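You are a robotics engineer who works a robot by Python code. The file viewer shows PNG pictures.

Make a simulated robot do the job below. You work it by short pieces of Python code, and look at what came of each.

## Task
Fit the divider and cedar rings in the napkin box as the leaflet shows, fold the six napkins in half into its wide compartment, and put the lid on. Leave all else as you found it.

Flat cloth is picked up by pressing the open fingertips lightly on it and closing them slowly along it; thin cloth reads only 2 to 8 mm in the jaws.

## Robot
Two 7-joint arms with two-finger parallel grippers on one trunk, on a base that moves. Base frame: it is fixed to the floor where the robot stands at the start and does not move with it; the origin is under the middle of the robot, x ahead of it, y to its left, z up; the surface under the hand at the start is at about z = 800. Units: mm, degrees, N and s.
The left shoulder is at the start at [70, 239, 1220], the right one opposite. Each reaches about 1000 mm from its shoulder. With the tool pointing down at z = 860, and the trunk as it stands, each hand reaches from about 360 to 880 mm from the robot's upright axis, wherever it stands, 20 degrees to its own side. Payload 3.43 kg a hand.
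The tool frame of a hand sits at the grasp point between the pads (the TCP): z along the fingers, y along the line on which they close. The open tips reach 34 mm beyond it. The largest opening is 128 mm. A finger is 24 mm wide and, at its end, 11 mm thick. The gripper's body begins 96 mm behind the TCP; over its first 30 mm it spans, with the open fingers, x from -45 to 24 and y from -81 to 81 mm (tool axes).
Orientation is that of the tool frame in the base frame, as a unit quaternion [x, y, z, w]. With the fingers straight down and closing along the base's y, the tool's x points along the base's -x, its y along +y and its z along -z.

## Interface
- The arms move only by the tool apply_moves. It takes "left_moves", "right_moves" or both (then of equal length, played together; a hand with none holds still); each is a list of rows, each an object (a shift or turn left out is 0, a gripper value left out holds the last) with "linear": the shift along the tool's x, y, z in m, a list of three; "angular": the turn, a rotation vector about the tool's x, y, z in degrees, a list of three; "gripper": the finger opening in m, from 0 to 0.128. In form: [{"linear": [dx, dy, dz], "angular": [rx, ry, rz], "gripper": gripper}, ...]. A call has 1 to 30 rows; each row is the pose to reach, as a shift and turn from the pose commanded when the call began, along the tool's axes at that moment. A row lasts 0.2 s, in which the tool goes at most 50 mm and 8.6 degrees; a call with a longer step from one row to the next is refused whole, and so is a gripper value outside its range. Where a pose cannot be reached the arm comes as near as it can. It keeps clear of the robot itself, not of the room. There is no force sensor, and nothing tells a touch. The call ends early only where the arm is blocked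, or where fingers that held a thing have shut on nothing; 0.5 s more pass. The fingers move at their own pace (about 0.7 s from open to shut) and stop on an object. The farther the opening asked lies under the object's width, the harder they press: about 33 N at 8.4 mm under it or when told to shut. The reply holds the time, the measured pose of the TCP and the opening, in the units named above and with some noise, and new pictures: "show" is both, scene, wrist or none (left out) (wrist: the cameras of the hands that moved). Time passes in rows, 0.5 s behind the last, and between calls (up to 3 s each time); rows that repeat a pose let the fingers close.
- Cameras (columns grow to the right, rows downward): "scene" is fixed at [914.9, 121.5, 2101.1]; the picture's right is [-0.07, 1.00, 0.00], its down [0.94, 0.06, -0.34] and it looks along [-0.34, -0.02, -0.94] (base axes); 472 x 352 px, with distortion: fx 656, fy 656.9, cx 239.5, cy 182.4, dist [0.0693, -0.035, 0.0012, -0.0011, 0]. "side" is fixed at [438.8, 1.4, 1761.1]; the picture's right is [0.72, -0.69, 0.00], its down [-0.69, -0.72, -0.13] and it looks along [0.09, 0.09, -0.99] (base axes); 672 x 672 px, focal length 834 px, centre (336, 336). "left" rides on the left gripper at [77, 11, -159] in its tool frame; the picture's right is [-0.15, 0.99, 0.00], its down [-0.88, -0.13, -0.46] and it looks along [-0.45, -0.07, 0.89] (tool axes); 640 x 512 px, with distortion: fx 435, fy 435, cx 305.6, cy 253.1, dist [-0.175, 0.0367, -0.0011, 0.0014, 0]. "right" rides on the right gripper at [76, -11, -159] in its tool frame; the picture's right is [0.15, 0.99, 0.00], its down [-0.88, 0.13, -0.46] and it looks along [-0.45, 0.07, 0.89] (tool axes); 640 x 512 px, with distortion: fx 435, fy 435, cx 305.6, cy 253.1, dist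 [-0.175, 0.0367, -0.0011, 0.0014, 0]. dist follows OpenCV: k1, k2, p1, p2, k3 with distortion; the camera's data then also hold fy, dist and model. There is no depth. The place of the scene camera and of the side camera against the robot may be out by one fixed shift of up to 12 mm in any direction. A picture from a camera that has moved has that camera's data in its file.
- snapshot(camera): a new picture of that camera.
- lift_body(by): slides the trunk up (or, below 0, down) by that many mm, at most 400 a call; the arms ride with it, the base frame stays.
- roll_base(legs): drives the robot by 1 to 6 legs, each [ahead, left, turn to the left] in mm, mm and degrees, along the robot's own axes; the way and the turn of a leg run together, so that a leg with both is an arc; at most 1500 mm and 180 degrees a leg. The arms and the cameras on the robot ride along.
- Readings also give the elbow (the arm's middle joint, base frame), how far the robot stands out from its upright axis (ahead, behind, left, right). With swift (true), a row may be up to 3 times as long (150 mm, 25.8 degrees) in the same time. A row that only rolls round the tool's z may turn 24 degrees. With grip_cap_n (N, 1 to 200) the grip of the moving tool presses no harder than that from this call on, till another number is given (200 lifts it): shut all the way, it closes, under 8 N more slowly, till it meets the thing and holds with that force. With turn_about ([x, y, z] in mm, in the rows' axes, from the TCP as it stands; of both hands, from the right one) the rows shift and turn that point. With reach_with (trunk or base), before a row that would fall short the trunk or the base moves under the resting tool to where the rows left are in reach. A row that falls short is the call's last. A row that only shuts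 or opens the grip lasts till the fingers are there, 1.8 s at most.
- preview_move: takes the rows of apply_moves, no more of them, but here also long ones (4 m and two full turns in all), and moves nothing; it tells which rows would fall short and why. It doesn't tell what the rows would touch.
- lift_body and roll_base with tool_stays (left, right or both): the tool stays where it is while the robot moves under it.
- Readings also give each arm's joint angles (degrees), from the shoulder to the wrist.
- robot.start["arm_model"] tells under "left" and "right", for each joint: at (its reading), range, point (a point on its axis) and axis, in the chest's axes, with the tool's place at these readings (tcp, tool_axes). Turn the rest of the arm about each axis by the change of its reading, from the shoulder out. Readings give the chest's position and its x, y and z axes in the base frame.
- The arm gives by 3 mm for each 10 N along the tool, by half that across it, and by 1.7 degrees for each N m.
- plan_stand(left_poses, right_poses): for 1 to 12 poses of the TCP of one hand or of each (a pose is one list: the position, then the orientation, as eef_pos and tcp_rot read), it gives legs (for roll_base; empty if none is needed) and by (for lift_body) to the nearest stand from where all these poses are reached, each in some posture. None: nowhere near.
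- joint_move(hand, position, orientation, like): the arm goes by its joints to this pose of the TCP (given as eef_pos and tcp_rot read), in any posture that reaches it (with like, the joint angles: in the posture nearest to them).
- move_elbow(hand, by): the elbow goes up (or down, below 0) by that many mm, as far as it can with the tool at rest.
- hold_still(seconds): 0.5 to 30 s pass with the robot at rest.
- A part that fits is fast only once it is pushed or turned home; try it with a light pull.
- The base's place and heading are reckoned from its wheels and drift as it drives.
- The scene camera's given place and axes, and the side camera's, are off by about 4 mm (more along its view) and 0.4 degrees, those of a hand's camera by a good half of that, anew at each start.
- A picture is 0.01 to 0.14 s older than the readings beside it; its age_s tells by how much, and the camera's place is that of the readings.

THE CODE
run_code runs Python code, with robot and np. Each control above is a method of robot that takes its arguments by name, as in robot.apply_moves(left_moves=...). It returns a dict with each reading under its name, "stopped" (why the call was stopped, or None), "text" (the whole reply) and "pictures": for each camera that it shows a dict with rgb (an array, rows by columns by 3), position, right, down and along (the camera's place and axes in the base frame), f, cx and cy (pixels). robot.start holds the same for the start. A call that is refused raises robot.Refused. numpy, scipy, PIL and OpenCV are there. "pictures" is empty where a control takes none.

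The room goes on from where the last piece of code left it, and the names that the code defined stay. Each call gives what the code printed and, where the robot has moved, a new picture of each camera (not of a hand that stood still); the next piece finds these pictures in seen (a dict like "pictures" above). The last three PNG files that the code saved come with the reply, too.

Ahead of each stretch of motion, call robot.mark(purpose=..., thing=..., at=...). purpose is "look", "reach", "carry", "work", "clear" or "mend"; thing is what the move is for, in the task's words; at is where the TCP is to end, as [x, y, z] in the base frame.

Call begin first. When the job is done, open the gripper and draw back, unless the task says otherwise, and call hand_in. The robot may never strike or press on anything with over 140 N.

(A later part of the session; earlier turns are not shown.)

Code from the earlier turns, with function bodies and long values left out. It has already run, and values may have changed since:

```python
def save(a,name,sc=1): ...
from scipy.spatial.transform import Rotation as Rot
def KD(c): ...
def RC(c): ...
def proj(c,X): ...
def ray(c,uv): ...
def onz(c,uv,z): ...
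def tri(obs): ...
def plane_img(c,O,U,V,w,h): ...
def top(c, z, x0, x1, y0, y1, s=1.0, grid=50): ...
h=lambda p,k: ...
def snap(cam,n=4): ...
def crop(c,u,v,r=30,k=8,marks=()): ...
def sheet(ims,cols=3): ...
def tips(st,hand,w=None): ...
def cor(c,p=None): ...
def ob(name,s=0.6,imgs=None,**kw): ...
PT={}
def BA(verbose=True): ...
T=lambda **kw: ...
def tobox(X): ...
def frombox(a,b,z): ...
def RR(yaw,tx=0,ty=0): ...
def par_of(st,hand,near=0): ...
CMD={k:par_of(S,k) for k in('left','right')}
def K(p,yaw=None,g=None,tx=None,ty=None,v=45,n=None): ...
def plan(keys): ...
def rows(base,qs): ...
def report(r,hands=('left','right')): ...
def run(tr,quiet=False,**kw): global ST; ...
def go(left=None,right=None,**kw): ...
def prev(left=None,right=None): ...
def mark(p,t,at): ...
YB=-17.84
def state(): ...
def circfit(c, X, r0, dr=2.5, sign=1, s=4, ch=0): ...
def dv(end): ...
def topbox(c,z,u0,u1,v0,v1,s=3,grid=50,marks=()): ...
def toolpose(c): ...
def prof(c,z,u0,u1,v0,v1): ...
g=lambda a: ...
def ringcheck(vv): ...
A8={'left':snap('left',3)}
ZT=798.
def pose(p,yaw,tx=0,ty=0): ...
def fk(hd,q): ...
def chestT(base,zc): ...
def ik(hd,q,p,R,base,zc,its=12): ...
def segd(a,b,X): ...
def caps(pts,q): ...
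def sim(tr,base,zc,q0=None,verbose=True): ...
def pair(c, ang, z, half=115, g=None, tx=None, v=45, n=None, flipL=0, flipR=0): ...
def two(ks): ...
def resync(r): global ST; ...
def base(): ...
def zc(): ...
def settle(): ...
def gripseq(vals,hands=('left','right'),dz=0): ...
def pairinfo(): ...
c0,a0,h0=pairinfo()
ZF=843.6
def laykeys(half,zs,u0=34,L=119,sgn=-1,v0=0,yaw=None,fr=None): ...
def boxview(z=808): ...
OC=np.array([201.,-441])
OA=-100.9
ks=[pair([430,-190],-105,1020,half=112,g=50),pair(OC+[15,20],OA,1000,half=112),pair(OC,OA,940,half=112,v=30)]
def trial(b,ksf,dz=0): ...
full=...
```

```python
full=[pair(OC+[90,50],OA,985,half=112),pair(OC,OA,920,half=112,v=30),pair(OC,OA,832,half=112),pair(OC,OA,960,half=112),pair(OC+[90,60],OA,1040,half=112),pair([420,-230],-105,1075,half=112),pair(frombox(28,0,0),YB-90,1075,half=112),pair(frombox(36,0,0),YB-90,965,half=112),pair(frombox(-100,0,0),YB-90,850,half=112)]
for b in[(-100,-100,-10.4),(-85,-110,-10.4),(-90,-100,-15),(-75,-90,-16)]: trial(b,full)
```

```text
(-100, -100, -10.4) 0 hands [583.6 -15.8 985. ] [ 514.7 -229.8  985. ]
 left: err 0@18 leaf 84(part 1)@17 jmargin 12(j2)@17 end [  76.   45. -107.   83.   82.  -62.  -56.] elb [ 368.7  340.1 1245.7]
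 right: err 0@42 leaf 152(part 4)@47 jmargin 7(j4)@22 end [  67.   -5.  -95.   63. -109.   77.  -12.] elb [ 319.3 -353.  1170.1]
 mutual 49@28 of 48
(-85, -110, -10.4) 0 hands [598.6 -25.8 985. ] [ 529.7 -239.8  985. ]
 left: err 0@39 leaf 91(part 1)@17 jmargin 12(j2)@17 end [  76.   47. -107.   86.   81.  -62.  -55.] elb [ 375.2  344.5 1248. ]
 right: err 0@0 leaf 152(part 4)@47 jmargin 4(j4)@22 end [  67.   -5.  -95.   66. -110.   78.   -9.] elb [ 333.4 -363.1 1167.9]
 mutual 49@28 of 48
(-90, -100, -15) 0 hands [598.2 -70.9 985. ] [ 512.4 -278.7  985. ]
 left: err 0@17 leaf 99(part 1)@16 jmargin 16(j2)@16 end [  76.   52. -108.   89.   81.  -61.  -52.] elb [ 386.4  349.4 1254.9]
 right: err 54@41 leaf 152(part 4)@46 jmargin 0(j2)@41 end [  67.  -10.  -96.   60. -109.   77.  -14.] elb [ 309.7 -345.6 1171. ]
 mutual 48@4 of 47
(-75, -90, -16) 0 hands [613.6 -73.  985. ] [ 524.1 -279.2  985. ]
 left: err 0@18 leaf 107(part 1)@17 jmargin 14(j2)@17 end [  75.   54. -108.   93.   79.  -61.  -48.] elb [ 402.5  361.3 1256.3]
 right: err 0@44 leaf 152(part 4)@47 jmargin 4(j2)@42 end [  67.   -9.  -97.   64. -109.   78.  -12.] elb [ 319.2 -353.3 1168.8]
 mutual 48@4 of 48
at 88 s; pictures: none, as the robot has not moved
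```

```python
def roll_to(b,**kw):
    b0=base();d=Rot.from_euler('z',-b0[2],degrees=True).apply([b[0]-b0[0],b[1]-b0[1],0])
    dth=b[2]-b0[2]
    if abs(dth)>0.3:  # arc: the way turns with the robot
        t=np.radians(dth);d=Rot.from_euler('z',-t/2).apply(d)*(t/2)/np.sin(t/2)
    else: dth=0
    resync(robot.roll_base(legs=[[float(d[0]),float(d[1]),float(dth)]],**kw))
mark('reach','orange napkin',[222,-331,833])
roll_to((-100,-100,-10.4))
ks=[pair(OC+[170,110],-104,1000,half=112,g=50),pair(OC+[25,5],OA,965,half=112,v=35)]
sim(plan(two(ks)),base(),zc())
go(**two(ks))
O1={k:snap(k,2) for k in('left','right')}
save(np.hstack([top(cor(O1[k]),ZT,-100,600,-850,-150,1.0) for k in O1]),'a.png')
```

```text
left [ 583.2  -16.5  985.1 -107.7   -0.3   -0.1   30.1] err [ 0.  0.  0. -0. -0.  0.] j [  89.   34. -106.   91.   89.  -73.  -41.] elb [419.0, 267.0, 1323.0]
right [ 513.4 -231.6  985.9 -107.8   -0.3   -0.    30.2] err [ 0.  0.  0. -0.  0. -0.] j [  76.   16.  -87.   88. -104.   89.  -11.] elb [316.0, -511.0, 1238.0]
t 90.5 stopped None base [-94.4, -102.2, -10.1] chest [-89.9, -101.5, 1335.7]
 left: err 0@12 leaf 146(part 4)@2 jmargin 15(j2)@12 end [  84.   -8. -106.  105.   80.  -77.   25.] elb [ 408.6  -40.9 1283.5]
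 right: err 0@4 leaf 255(part 4)@0 jmargin 9(j4)@12 end [  67.   77.  -91.  135. -111.   77.  -29.] elb [ -29.3 -775.5 1285.9]
 mutual 49@8 of 13
rows 13
left [ 247.  -326.6  964.4 -101.2   -0.4   -0.    49.9] err [-0.2 -0.6 -0.6 -0.3 -0.1 -0. ] j [  84.   -8. -106.  106.   79.  -77.   25.] elb [410.0, -40.0, 1283.0]
right [ 204.7 -546.8  963.5 -101.    -0.3    0.4   49.3] err [-0.1 -0.8 -1.5 -0.1 -0.   0.4] j [  66.   78.  -90.  136. -111.   77.  -29.] elb [-33.0, -775.0, 1285.0]
t 94.4 stopped None base [-94.4, -102.2, -10.1] chest [-92.7, -105.7, 1335.5]
at 94 s; pictures: scene, right, left, side, a.png
```

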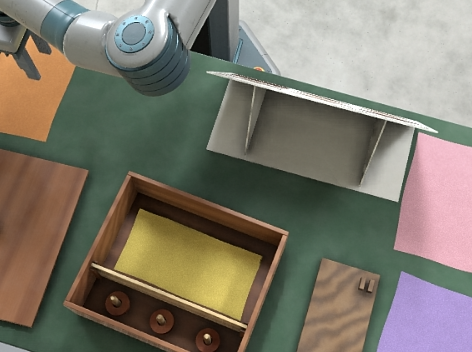

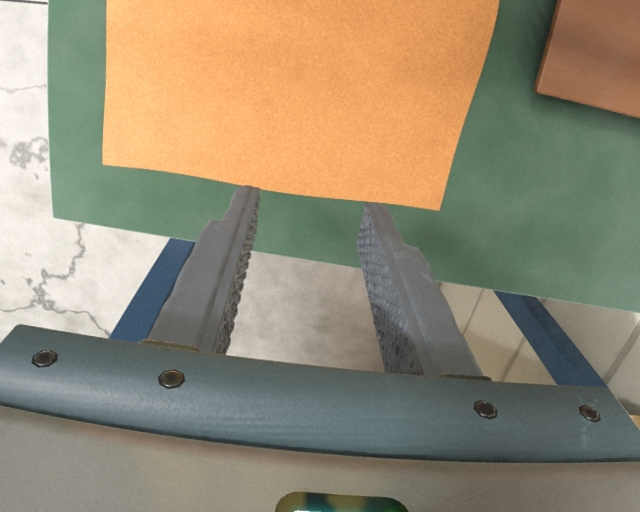

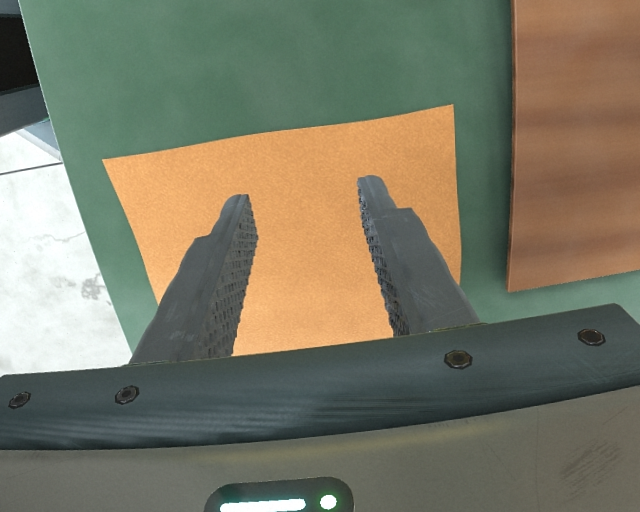

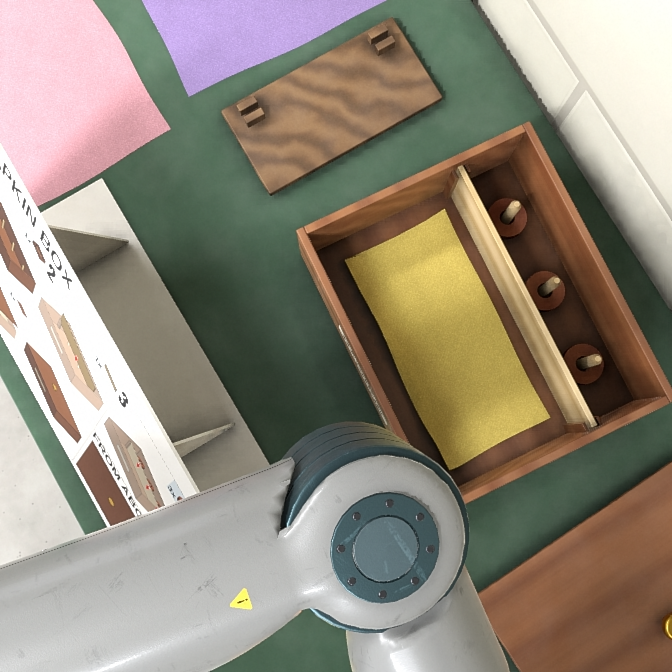

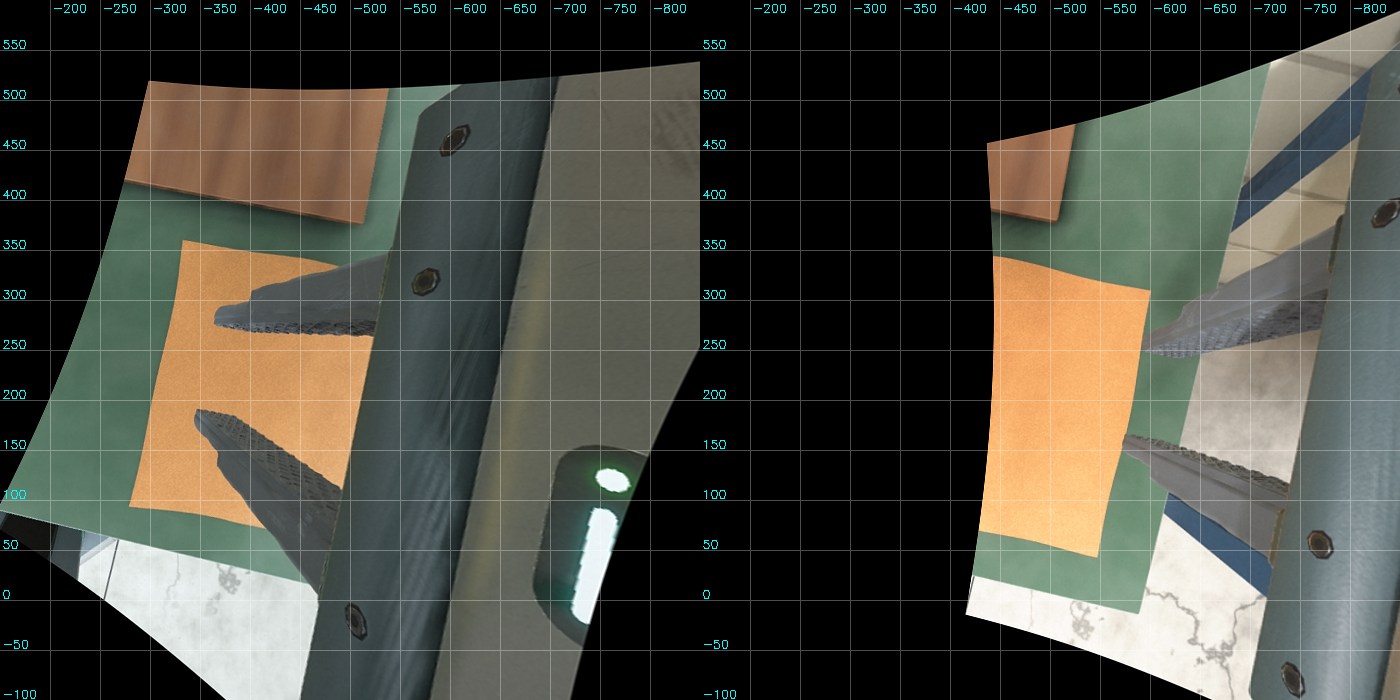

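```python
def debias(O):
    for hd in O:
        e=toolpose(O[hd])-CMD[hd][:6];print(hd,'bias',e);CMD[hd][:3]+=e[:3]
def midline(lc,rc,inset=24):
    a=np.mean(lc,0)[:2];b=np.mean(rc,0)[:2];d=b-a
    print('corners',np.array(lc)[:,:2].round(0).tolist(),np.array(rc)[:,:2].round(0).tolist(),'sides',np.linalg.norm(d).round(1),np.linalg.norm(np.diff(lc,axis=0)).round(1),np.linalg.norm(np.diff(rc,axis=0)).round(1))
    return (a+b)/2,np.degrees(np.arctan2(d[1],d[0])),np.linalg.norm(d)/2-inset
def pinch(c,a,hf,name,zp=831.8):
    mark('reach',name,pair(c,a,zp,half=hf)[0]['p'])
    go(**two([pair(c,a,870,half=hf,g=50,tx=0,v=35),pair(c,a,848,half=hf,v=20),pair(c,a,zp,half=hf,v=6)]))
    mark('work',name,CMD['left'][:3])
    gripseq([45,40,35,30,25,20,15,0,0])
debias(O1)
c0,a0,h0=midline(onz(cor(O1['left']),[(102,159),(453.5,104)],ZT),onz(cor(O1['right']),[(102.5,164),(440,211)],ZT));print(c0,a0,h0)
pinch(c0,a0,h0,'orange napkin')
```

```text
left bias [-0.9  0.5 -0.5 -0.3 -0.2 -0. ]
right bias [-0.1 -1.8 -1.3 -0.1 -0.1  0.3]
corners [[94.0, -279.0], [361.0, -333.0]] [[43.0, -547.0], [311.0, -601.0]] sides 273.0 272.0 273.0
[ 202.4 -439.7] -100.70626088190649 112.47916150475851
rows 8
left [ 224.2 -329.5  835.  -100.9    0.     0.2   49.9] err [ 0.9 -0.3  3.2 -0.2  0.   0.2] j [  72.  -11. -116.   97.   69.  -70.   25.] elb [381.0, -56.0, 1197.0]
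right [ 181.4 -548.5  835.8 -101.     0.     0.2   49.3] err [-0.1  1.8  4.  -0.3  0.   0.2] j [  54.   73.  -98.  126. -127.   64.  -26.] elb [-18.0, -765.0, 1239.0]
t 96.6 stopped None base [-94.4, -102.2, -10.1] chest [-94.1, -104.5, 1335.9]
rows 9
left [ 224.1 -329.8  835.  -100.9   -0.1    0.3    1.9] err [ 0.8 -0.6  3.2 -0.2 -0.1  0.3] j [  72.  -11. -116.   97.   69.  -71.   25.] elb [380.0, -57.0, 1197.0]
right [ 181.8 -548.1  835.8 -100.7    0.1    0.2    5.8] err [ 0.3  2.2  4.  -0.   0.1  0.2] j [  54.   73.  -98.  126. -127.   64.  -26.] elb [-18.0, -765.0, 1239.0]
t 104.7 stopped None base [-94.4, -102.2, -10.1] chest [-94.0, -104.5, 1335.7]
at 105 s; pictures: scene, right, left, side
```

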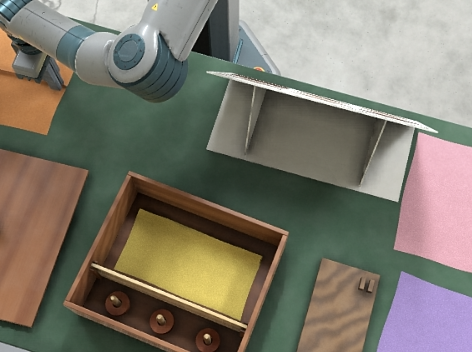

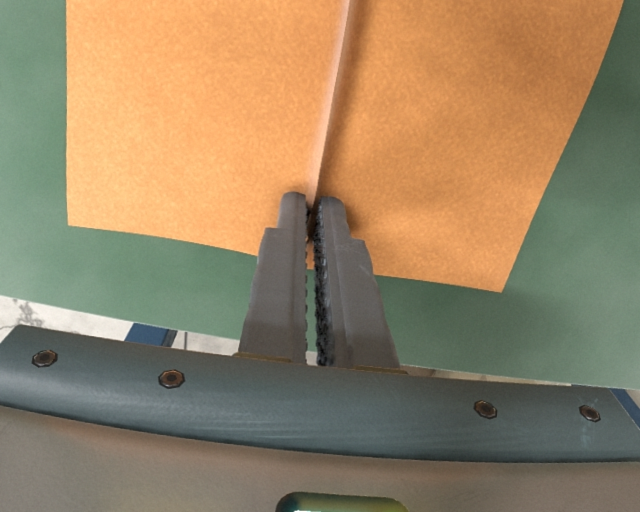

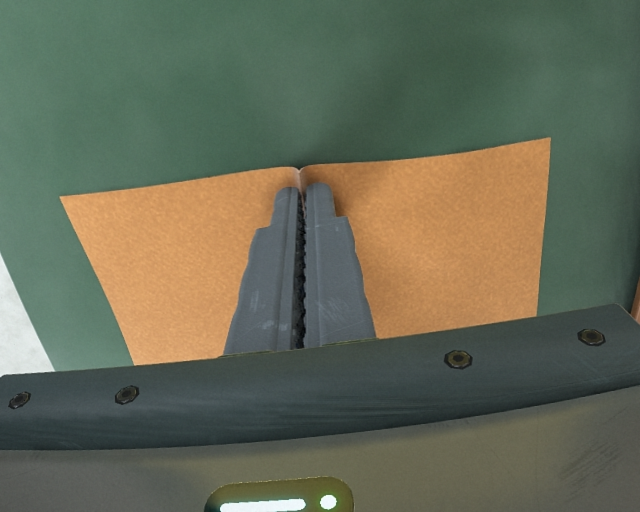

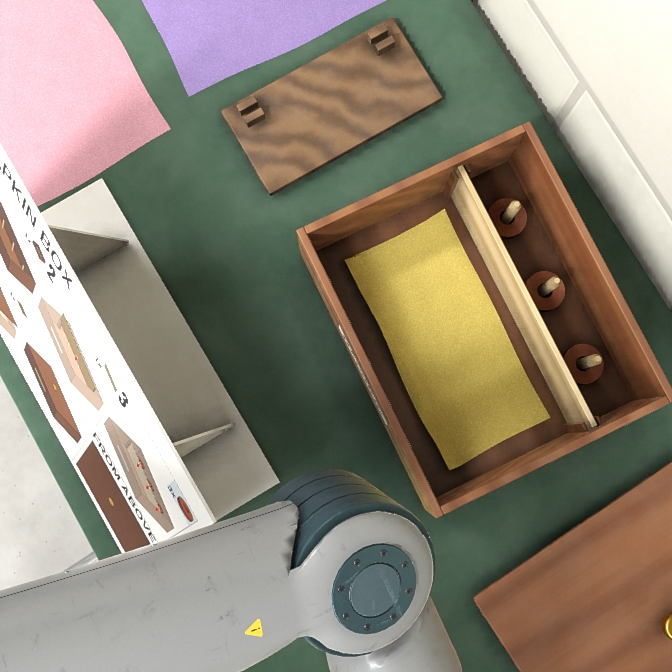

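```python
def halves(lu,ru):
    G={k:snap(k,1) for k in('left','right')}
    for hd,uvs in(('left',lu),('right',ru)):
        c=cor(G[hd]);tp=toolpose(G[hd]);print(hd,RR(*tp[3:]).inv().apply(onz(c,uvs,ZT)-tp[:3])[:,:2].round(1).tolist())
halves([(60,196.5),(550,137.5)],[(68,225),(503,292)])
mark('work','orange napkin',[*CMD['left'][:2],980])
go(**two([pair(c0,a0,870,half=h0,v=13),pair(c0,a0,950,half=h0,v=26),pair(c0+[40,20],a0,1005,half=h0,v=26)]))
```

```text
left [[25.5, -120.4], [18.5, 119.1]]
right [[-23.0, -123.5], [-29.8, 112.8]]
rows 10
left [ 264.4 -310.1 1005.  -100.9    0.1    0.2    1.9] err [ 1.1 -0.9  0.  -0.2  0.1  0.2] j [  87.   -4. -103.  109.   83.  -79.   24.] elb [421.0, -18.0, 1310.0]
right [ 221.6 -528.4 1005.4 -100.5    0.4    0.3    1.9] err [0.1 1.9 0.4 0.2 0.4 0.3] j [  69.   75.  -85.  137. -105.   84.  -27.] elb [-9.0, -772.0, 1288.0]
t 107.7 stopped None base [-94.4, -102.2, -10.1] chest [-92.4, -105.5, 1336.0]
at 108 s; pictures: scene, right, left, side
```

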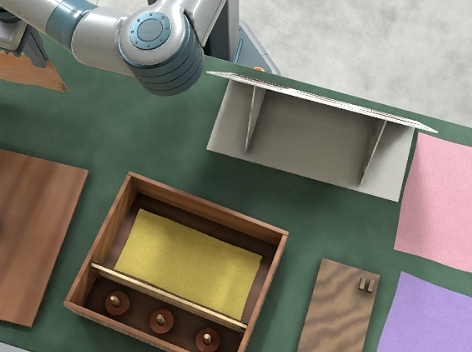

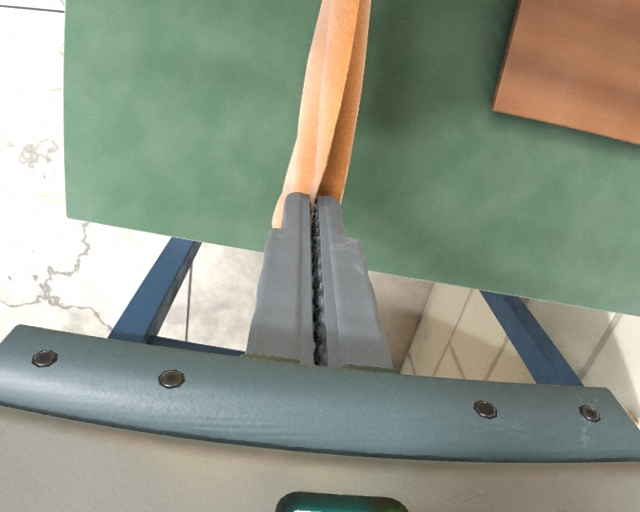

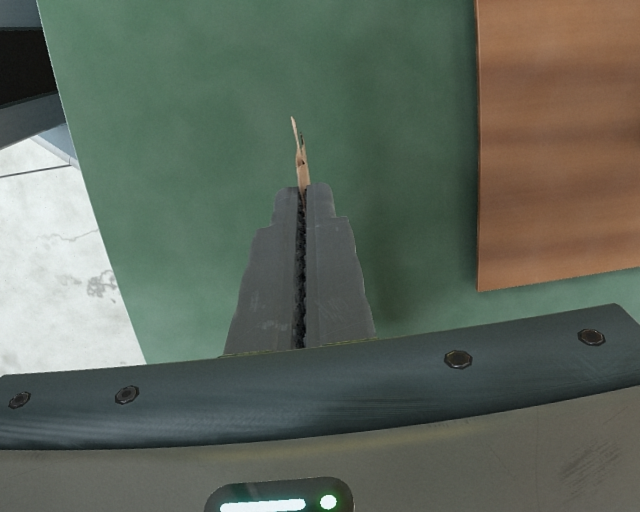

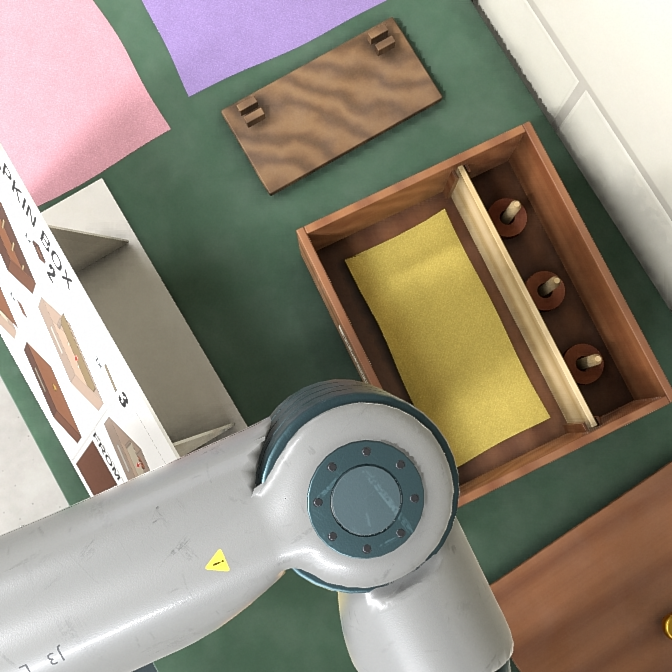

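```python
mark('carry','orange napkin',frombox(-84,h0,854))
ks=[pair([380,-270],-104,1072,half=h0,v=38),pair(frombox(-30,-25,0),YB-89,1080,half=h0,v=38),pair(frombox(24,0,0),YB-90,1058,half=h0,v=20),pair(frombox(34,0,0),YB-90,984,half=h0,v=22)]
sim(plan(two(ks)),base(),zc());prev(**two(ks+laykeys(h0,ZF+4)))
go(**two(ks))
D=boxview()
```

```text
left: err 0@19 leaf 151(part 4)@8 jmargin 22(j2)@0 end [  85.   32. -101.   58.   94.  -76.  -72.] elb [ 421.   252.8 1298.2]
 right: err 0@17 leaf 229(part 4)@12 jmargin 8(j4)@0 end [  79.  -12.  -86.   35. -102.   85.  -35.] elb [ 349.6 -302.6 1257.9]
 mutual 50@15 of 23
38 every row is in reach
rows 23
left [ 706.6   85.   985.1 -107.7   -0.     0.4    1.9] err [ 1.3 -1.7  1.1  0.2 -0.   0.4] j [  85.   33. -100.   61.   92.  -77.  -70.] elb [421.0, 259.0, 1300.0]
right [ 636.4 -126.5  985.4 -107.7    0.     0.2    1.9] err [0.  0.9 1.4 0.2 0.  0.2] j [  79.  -10.  -87.   39. -100.   84.  -33.] elb [351.0, -316.0, 1261.0]
t 114.5 stopped None base [-94.4, -102.2, -10.1] chest [-89.3, -101.3, 1335.8]
at 115 s; pictures: scene, right, left, side, a.png
```

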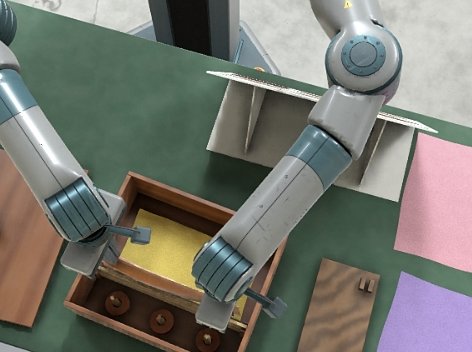

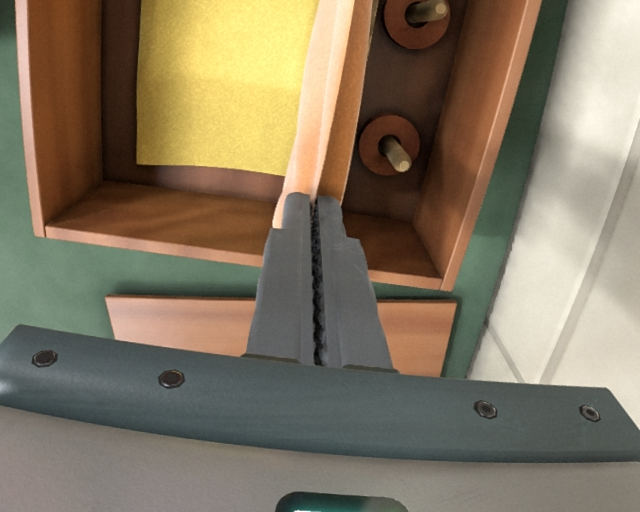

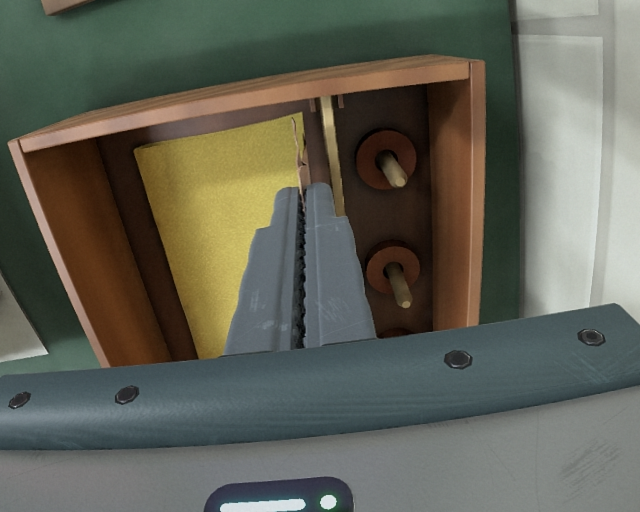

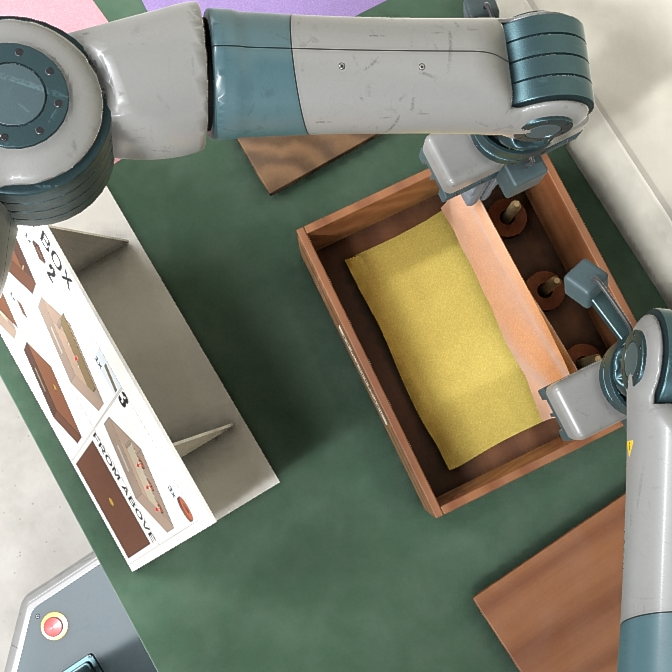

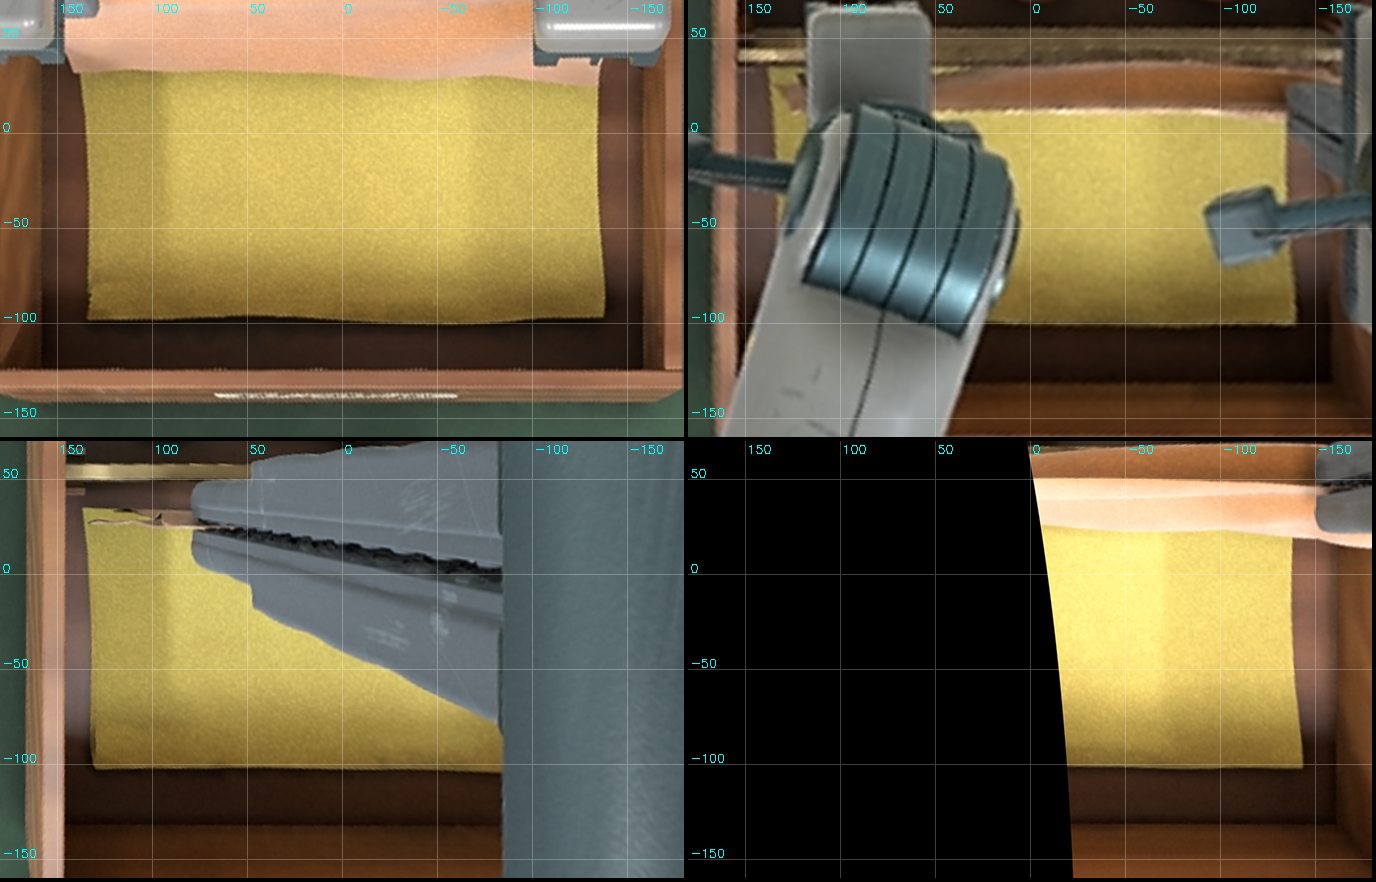

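```python
def laykeys(half,zs,u0=34,L=119,sgn=-1,v0=0,yaw=None,fr=None):
    fr=fr or frombox;yaw=YB-90 if yaw is None else yaw
    pts=[(0,L+3),(17,L-6),(36,L-23),(57,L-46),(78,L-69),(98,L-90),(L-7,13),(L-1,7)]
    return [pair(fr(u0+sgn*s,v0,0),yaw,zs+hh,half=half,v=17) for s,hh in pts]
mark('work','orange napkin',frombox(-85,h0,854))
go(**two(laykeys(h0,ZF+4,u0=33,L=119)))
D=boxview(812)
```

```text
rows 14
left [ 592.7  122.2  856.2 -107.7   -0.     0.4    1.9] err [ 0.7 -1.   1.6  0.2 -0.   0.4] j [  76.   44. -106.   83.   82.  -64.  -55.] elb [377.0, 336.0, 1249.0]
right [ 523.8  -89.7  856.1 -107.7    0.     0.2    1.9] err [0.7 1.2 1.5 0.2 0.  0.2] j [  68.   -4.  -95.   63. -109.   78.  -12.] elb [328.0, -359.0, 1176.0]
t 118.5 stopped None base [-94.4, -102.2, -10.1] chest [-90.3, -100.7, 1335.8]
at 118 s; pictures: scene, right, left, side, a.png
```

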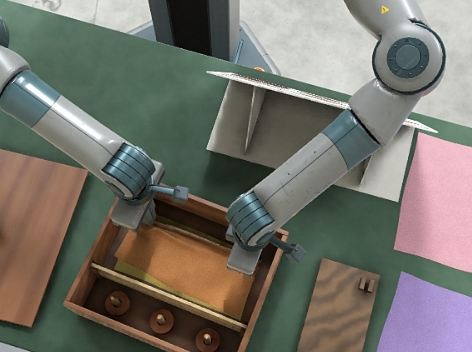

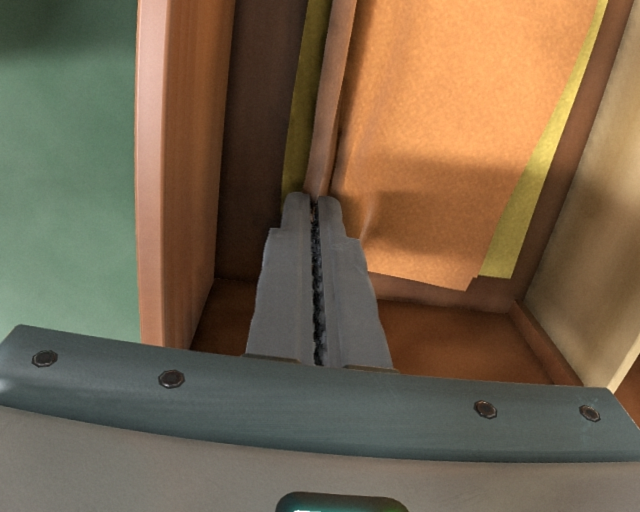

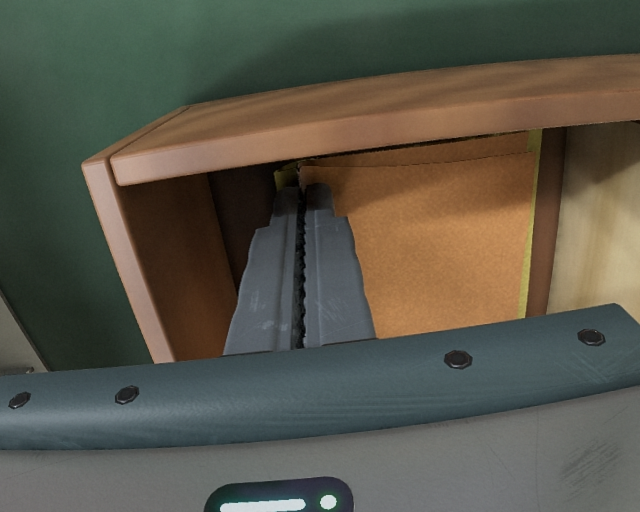

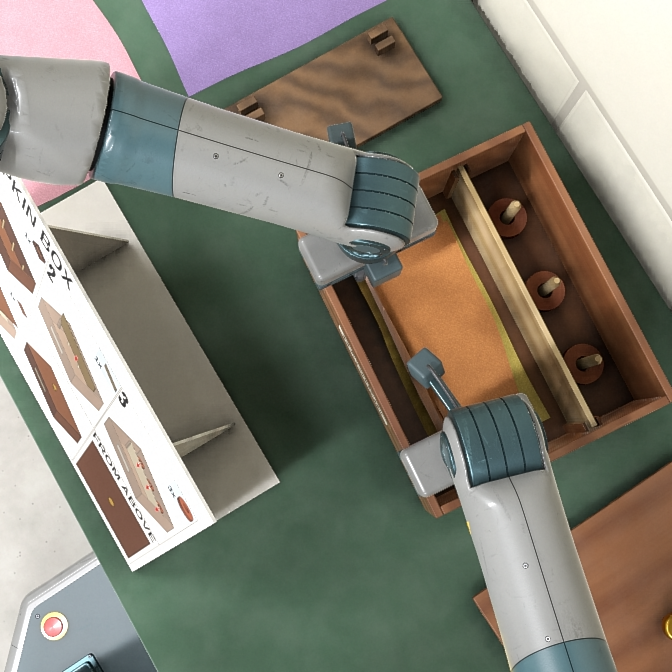

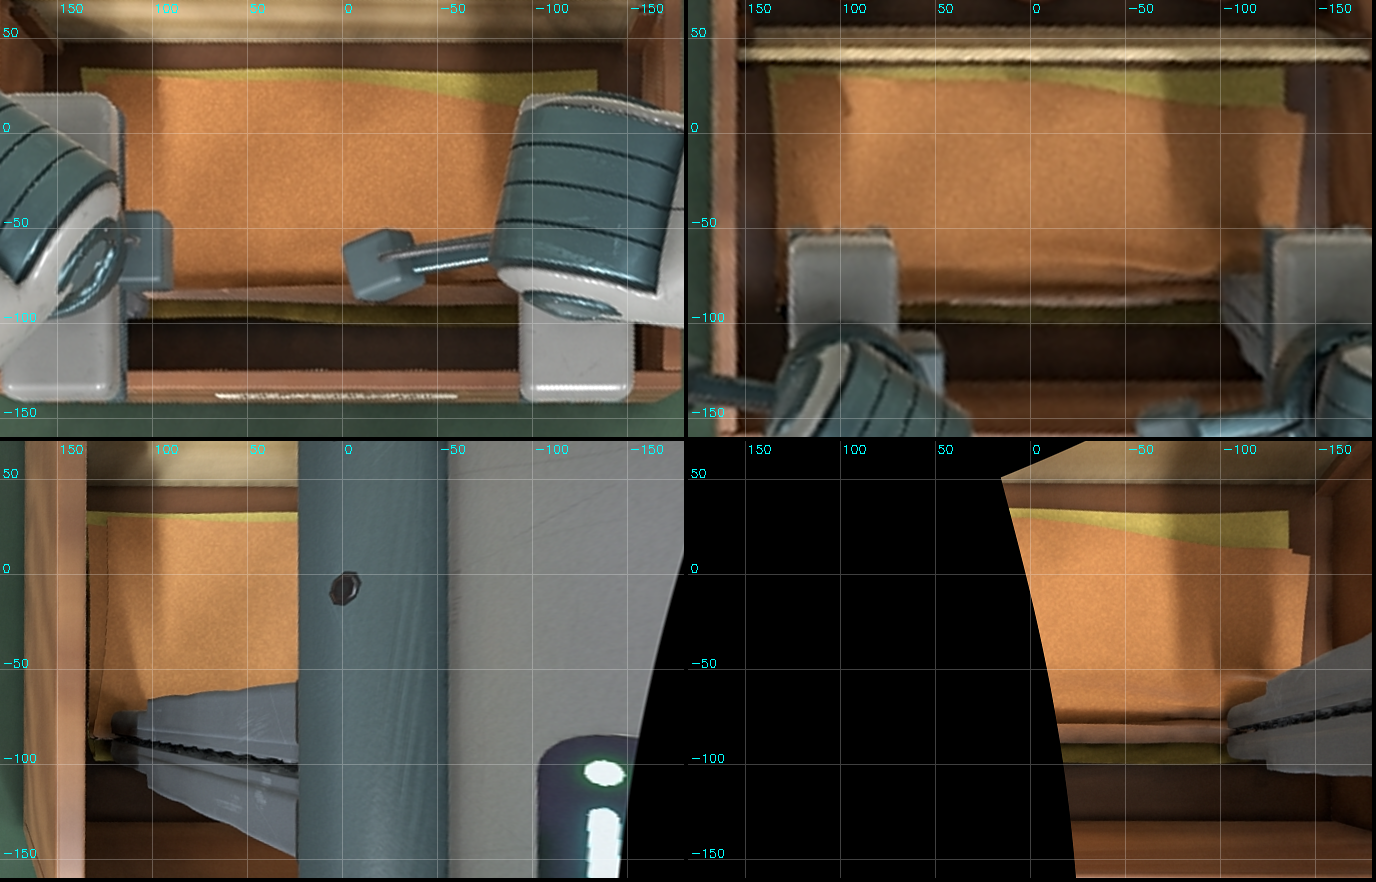

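```python
def lr(ul,ur,z,g=None,v=10,n=None,hf=None):
    hf=hf or h0
    return (K(frombox(ul,hf,z),g=g,v=v,n=n),K(frombox(ur,-hf,z),g=g,v=v,n=n))
go(**two([lr(-88,-99,ZF+10,v=6)]))
D=boxview(812)
```

```text
rows 3
left [ 590.   123.1  855.1 -107.7   -0.     0.4    1.9] err [ 0.9 -1.   1.5  0.2 -0.   0.4] j [  76.   44. -106.   83.   82.  -64.  -55.] elb [376.0, 338.0, 1249.0]
right [ 510.6  -85.2  855.2 -107.7    0.     0.2    1.9] err [0.9 1.4 1.6 0.2 0.  0.2] j [  68.   -4.  -95.   66. -109.   78.  -10.] elb [327.0, -363.0, 1174.0]
t 119.6 stopped None base [-94.4, -102.2, -10.1] chest [-90.3, -100.6, 1335.8]
at 120 s; pictures: scene, right, side, a.png
```

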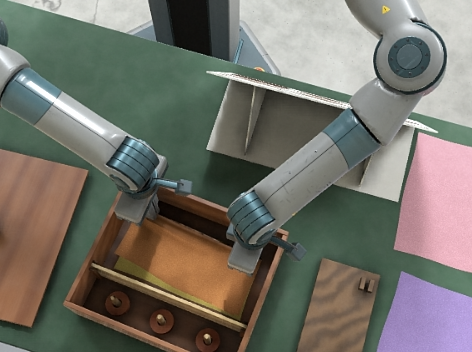

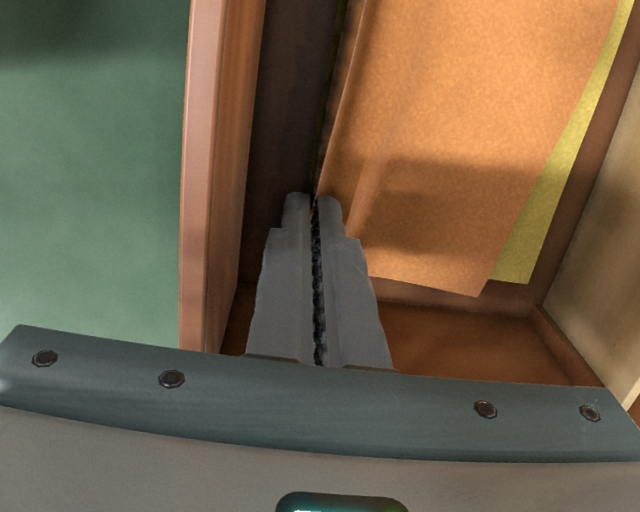

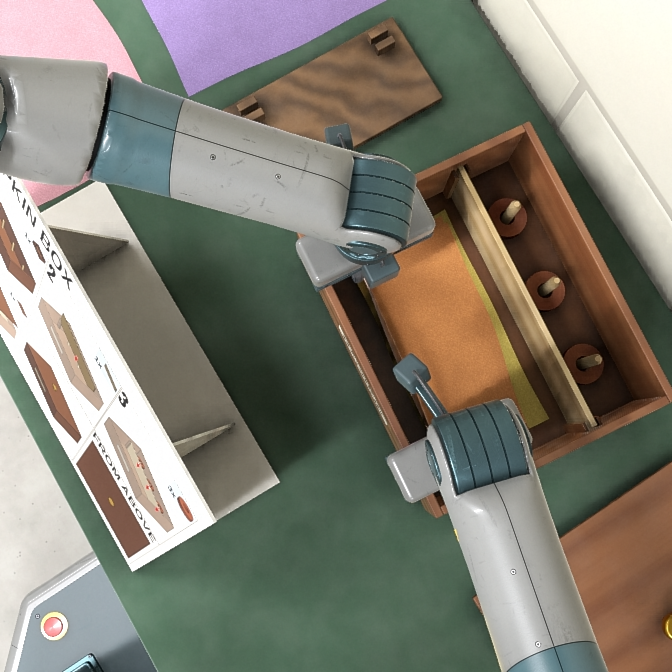

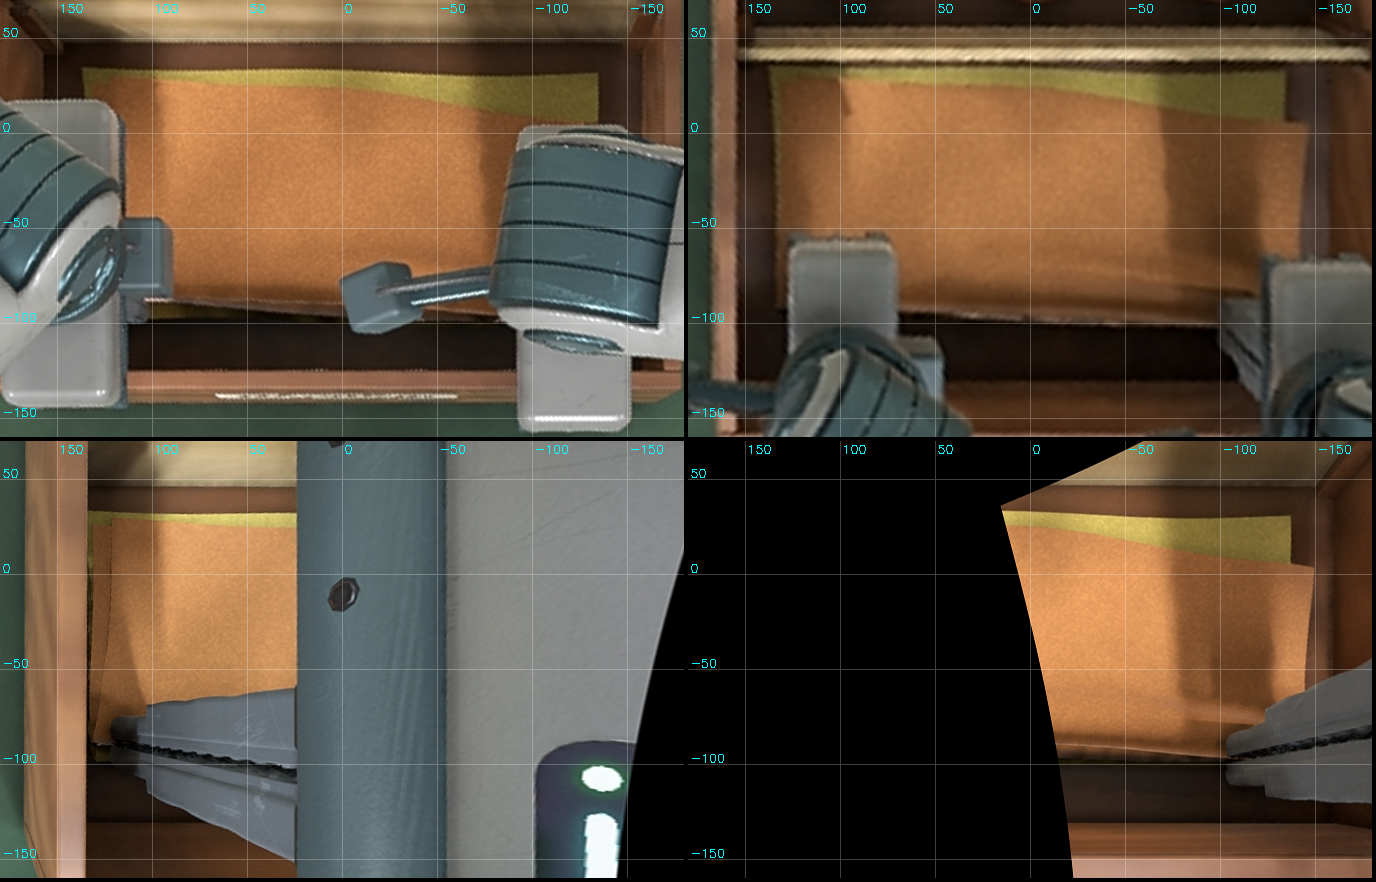

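```python
mark('clear','orange napkin',frombox(-95,h0,985))
go(**two([lr(-88,-99,ZF+10,g=13,n=1),lr(-104,-106,ZF+12,v=9),lr(-104,-106,ZF+50,v=20),lr(-85,-85,1000,g=30,v=40)]))
D=boxview(812)
```

```text
rows 8
left [ 593.6  122.6 1001.1 -107.7    0.3    0.1   30.2] err [ 1.6 -0.6  1.1  0.2  0.3  0.1] j [  89.   49. -104.   92.   89.  -76.  -54.] elb [369.0, 364.0, 1324.0]
right [ 523.7  -89.5 1001.9 -107.7   -0.2    0.1   29.9] err [ 0.6  1.4  1.9  0.2 -0.2  0.1] j [  79.   -1.  -89.   75. -101.   88.   -6.] elb [350.0, -385.0, 1256.0]
t 122.2 stopped None base [-94.4, -102.2, -10.1] chest [-89.7, -100.5, 1335.6]
at 122 s; pictures: scene, right, left, side, a.png
```

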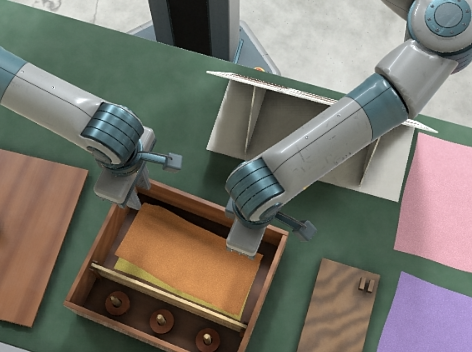

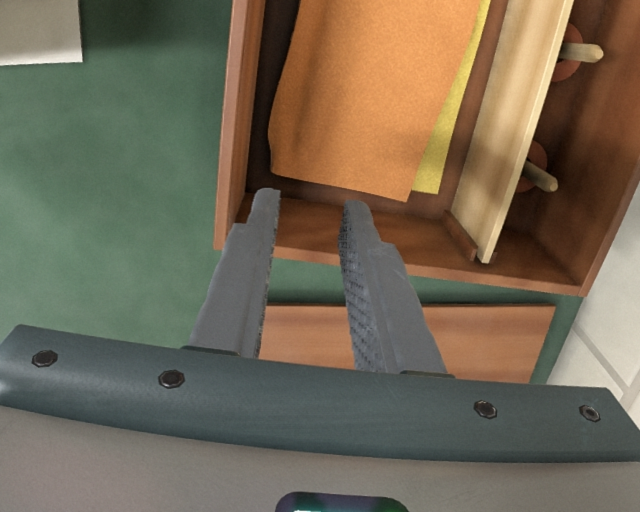

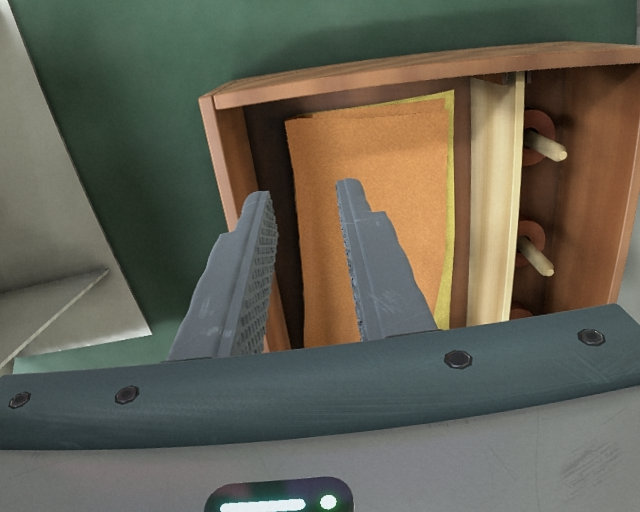

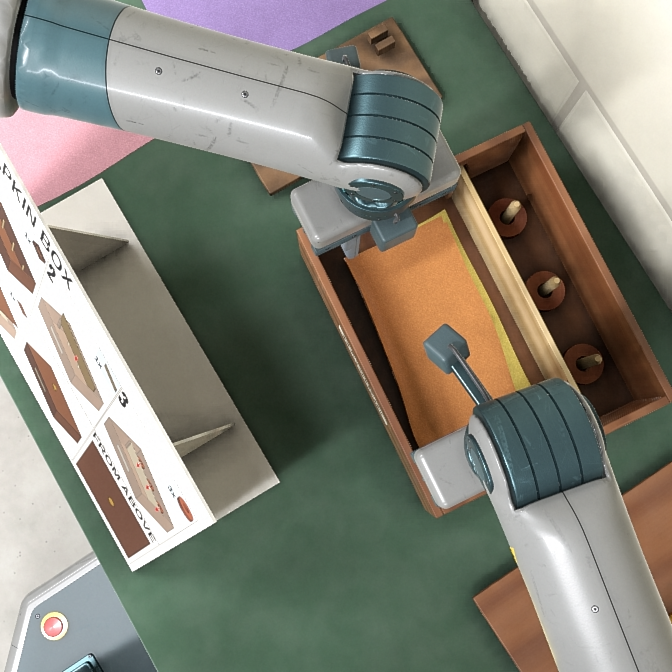

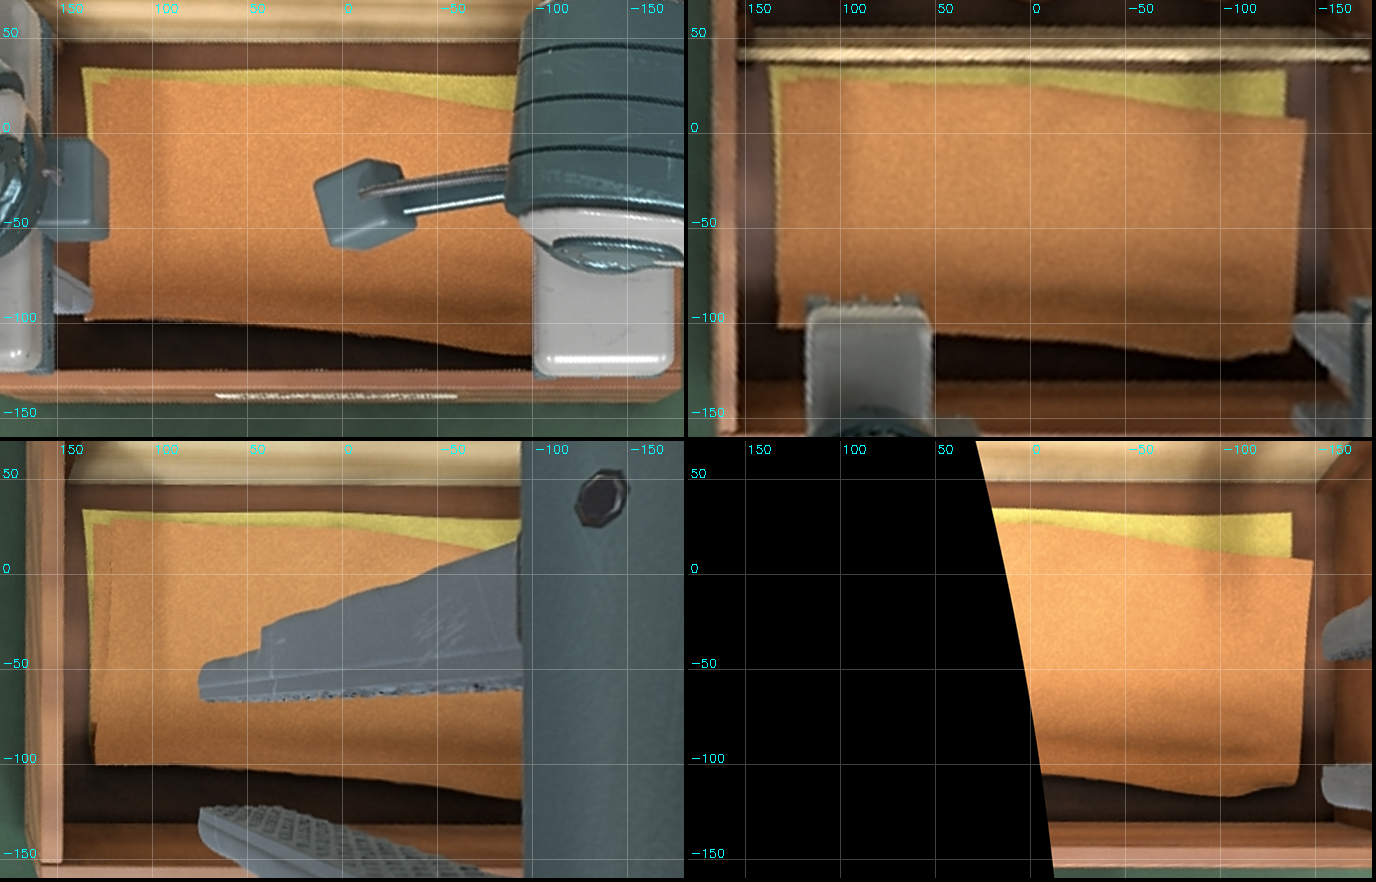

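```python
cs=cor(D['scene'])
print('pink',onz(cs,[(394.3,249.3),(418.5,132.5)],ZT),'purple',PT['purple'],onz(cor(A8['left']),(368,282),ZT))
print('leaf',onz(cs,(437.5,131.5),1063.8),onz(cs,(399,201),799))
PC=np.array([441.,572]);PA=-11.3
for nm,a_ in(('a',PA),('b',PA-180)):
  for b,dz in[((0,560,-13),0),((20,640,-20),0),((20,640,-20),60),((40,700,-30),40)]:
    full=[pair(PC+[130,-30],(a_-108)/2,1010,half=112),pair(PC,a_,960,half=112,v=30),pair(PC,a_,832,half=112),pair(PC,a_,1000,half=112),pair(PC+[130,-10],(a_-108)/2,1040,half=112),pair(PC+[220,-100],-108,1075,half=112)]
    print(nm,end=' ');trial(b,full,dz)
```

```text
pink [[547.6 414.5 798. ]
 [283.  469.6 798. ]] purple [590.2 427.4 797.3] [852.2 351.9 798. ]
leaf [ 405.   430.8 1063.8] [443.5 425.4 799. ]
a (0, 560, -13) 0 hands [ 696.9  750.4 1000. ] [ 617.3  540.  1000. ]
 left: err 19@25 leaf 53(part 4)@19 jmargin 0(j4)@23 end [ 92.  31. -98.  85.  92. -84. -40.] elb [ 537.6  875.7 1346.8]
 right: err 0@14 leaf 35(part 1)@19 jmargin 22(j2)@19 end [ 85.  18. -86.  83. -95.  92. -20.] elb [ 395.   119.  1303.6]
 mutual 34@3 of 41
a (20, 640, -20) 0 hands [ 734.9  744.  1000. ] [ 630.2  544.9 1000. ]
 left: err 0@41 leaf 53(part 4)@20 jmargin 0(j4)@26 end [ 92.  32. -97.  90.  92. -84. -31.] elb [ 590.8  898.5 1345.3]
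 right: err 0@10 leaf 30(part 1)@20 jmargin 22(j2)@0 end [ 86.  17. -87.  81. -94.  91. -28.] elb [ 360.3  156.9 1305.9]
 mutual 30@4 of 42
a (20, 640, -20) 60 hands [ 734.9  744.  1060. ] [ 630.2  544.9 1060. ]
 left: err 0@41 leaf 53(part 4)@20 jmargin 4(j4)@27 end [  88.   31. -100.   88.   88.  -79.  -31.] elb [ 591.   893.7 1376.4]
 right: err 0@32 leaf 41(part 2)@20 jmargin 22(j2)@20 end [ 81.  17. -89.  80. -98.  87. -29.] elb [ 358.3  160.5 1332.4]
 mutual 30@4 of 42
a (40, 700, -30) 40 hands [ 762.1  678.3 1040. ] [ 624.4  500.4 1040. ]
 left: err 0@0 leaf 53(part 4)@21 jmargin 2(j4)@29 end [ 89.  39. -99.  96.  88. -81. -21.] elb [ 645.8  908.7 1366.4]
 right: err 0@16 leaf 27(part 2)@21 jmargin 19(j2)@21 end [ 83.  10. -89.  72. -97.  88. -39.] elb [ 326.   210.8 1325.1]
 mutual 19@4 of 43
b (0, 560, -13) 0 hands [ 696.9  750.4 1000. ] [ 617.3  540.  1000. ]
 left: err 0@17 leaf 102(part 4)@19 jmargin 34(j6)@35 end [  94.   30. -101.   85.   95.  -81.  -41.] elb [ 537.6  873.7 1359. ]
 right: err 0@12 leaf -55(part 1)@16 jmargin 10(j6)@22 end [ 83.  18. -83.  83. -97.  94. -20.] elb [ 394.3  120.3 1290.9]
 mutual 36@2 of 36
b (20, 640, -20) 0 hands [ 734.9  744.  1000. ] [ 630.2  544.9 1000. ]
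 left: err 0@16 leaf 102(part 4)@18 jmargin 33(j4)@20 end [  95.   32. -101.   90.   94.  -81.  -31.] elb [ 590.5  896.3 1359.8]
 right: err 0@11 leaf -30(part 1)@14 jmargin 10(j6)@21 end [ 84.  17. -83.  81. -97.  94. -29.] elb [ 359.8  158.1 1293.5]
 mutual 37@30 of 35
b (20, 640, -20) 60 hands [ 734.9  744.  1060. ] [ 630.2  544.9 1060. ]
 left: err 0@10 leaf 102(part 4)@18 jmargin 33(j3)@15 end [  89.   31. -102.   88.   90.  -77.  -31.] elb [ 591.6  891.8 1385. ]
 right: err 0@11 leaf 7(part 1)@17 jmargin 10(j6)@21 end [ 80.  17. -87.  80. -99.  88. -29.] elb [ 357.5  161.  1326.9]
 mutual 37@30 of 35
b (40, 700, -30) 40 hands [ 762.1  678.3 1040. ] [ 624.4  500.4 1040. ]
 left: err 0@15 leaf 102(part 4)@17 jmargin 31(j4)@20 end [  92.   39. -102.   96.   90.  -78.  -21.] elb [ 646.1  906.3 1378.4]
 right: err 0@10 leaf 19(part 4)@5 jmargin 11(j6)@20 end [ 82.  10. -87.  72. -98.  89. -39.] elb [ 325.5  211.4 1319.1]
 mutual 37@29 of 34
at 122 s; pictures: none, as the robot has not moved
```

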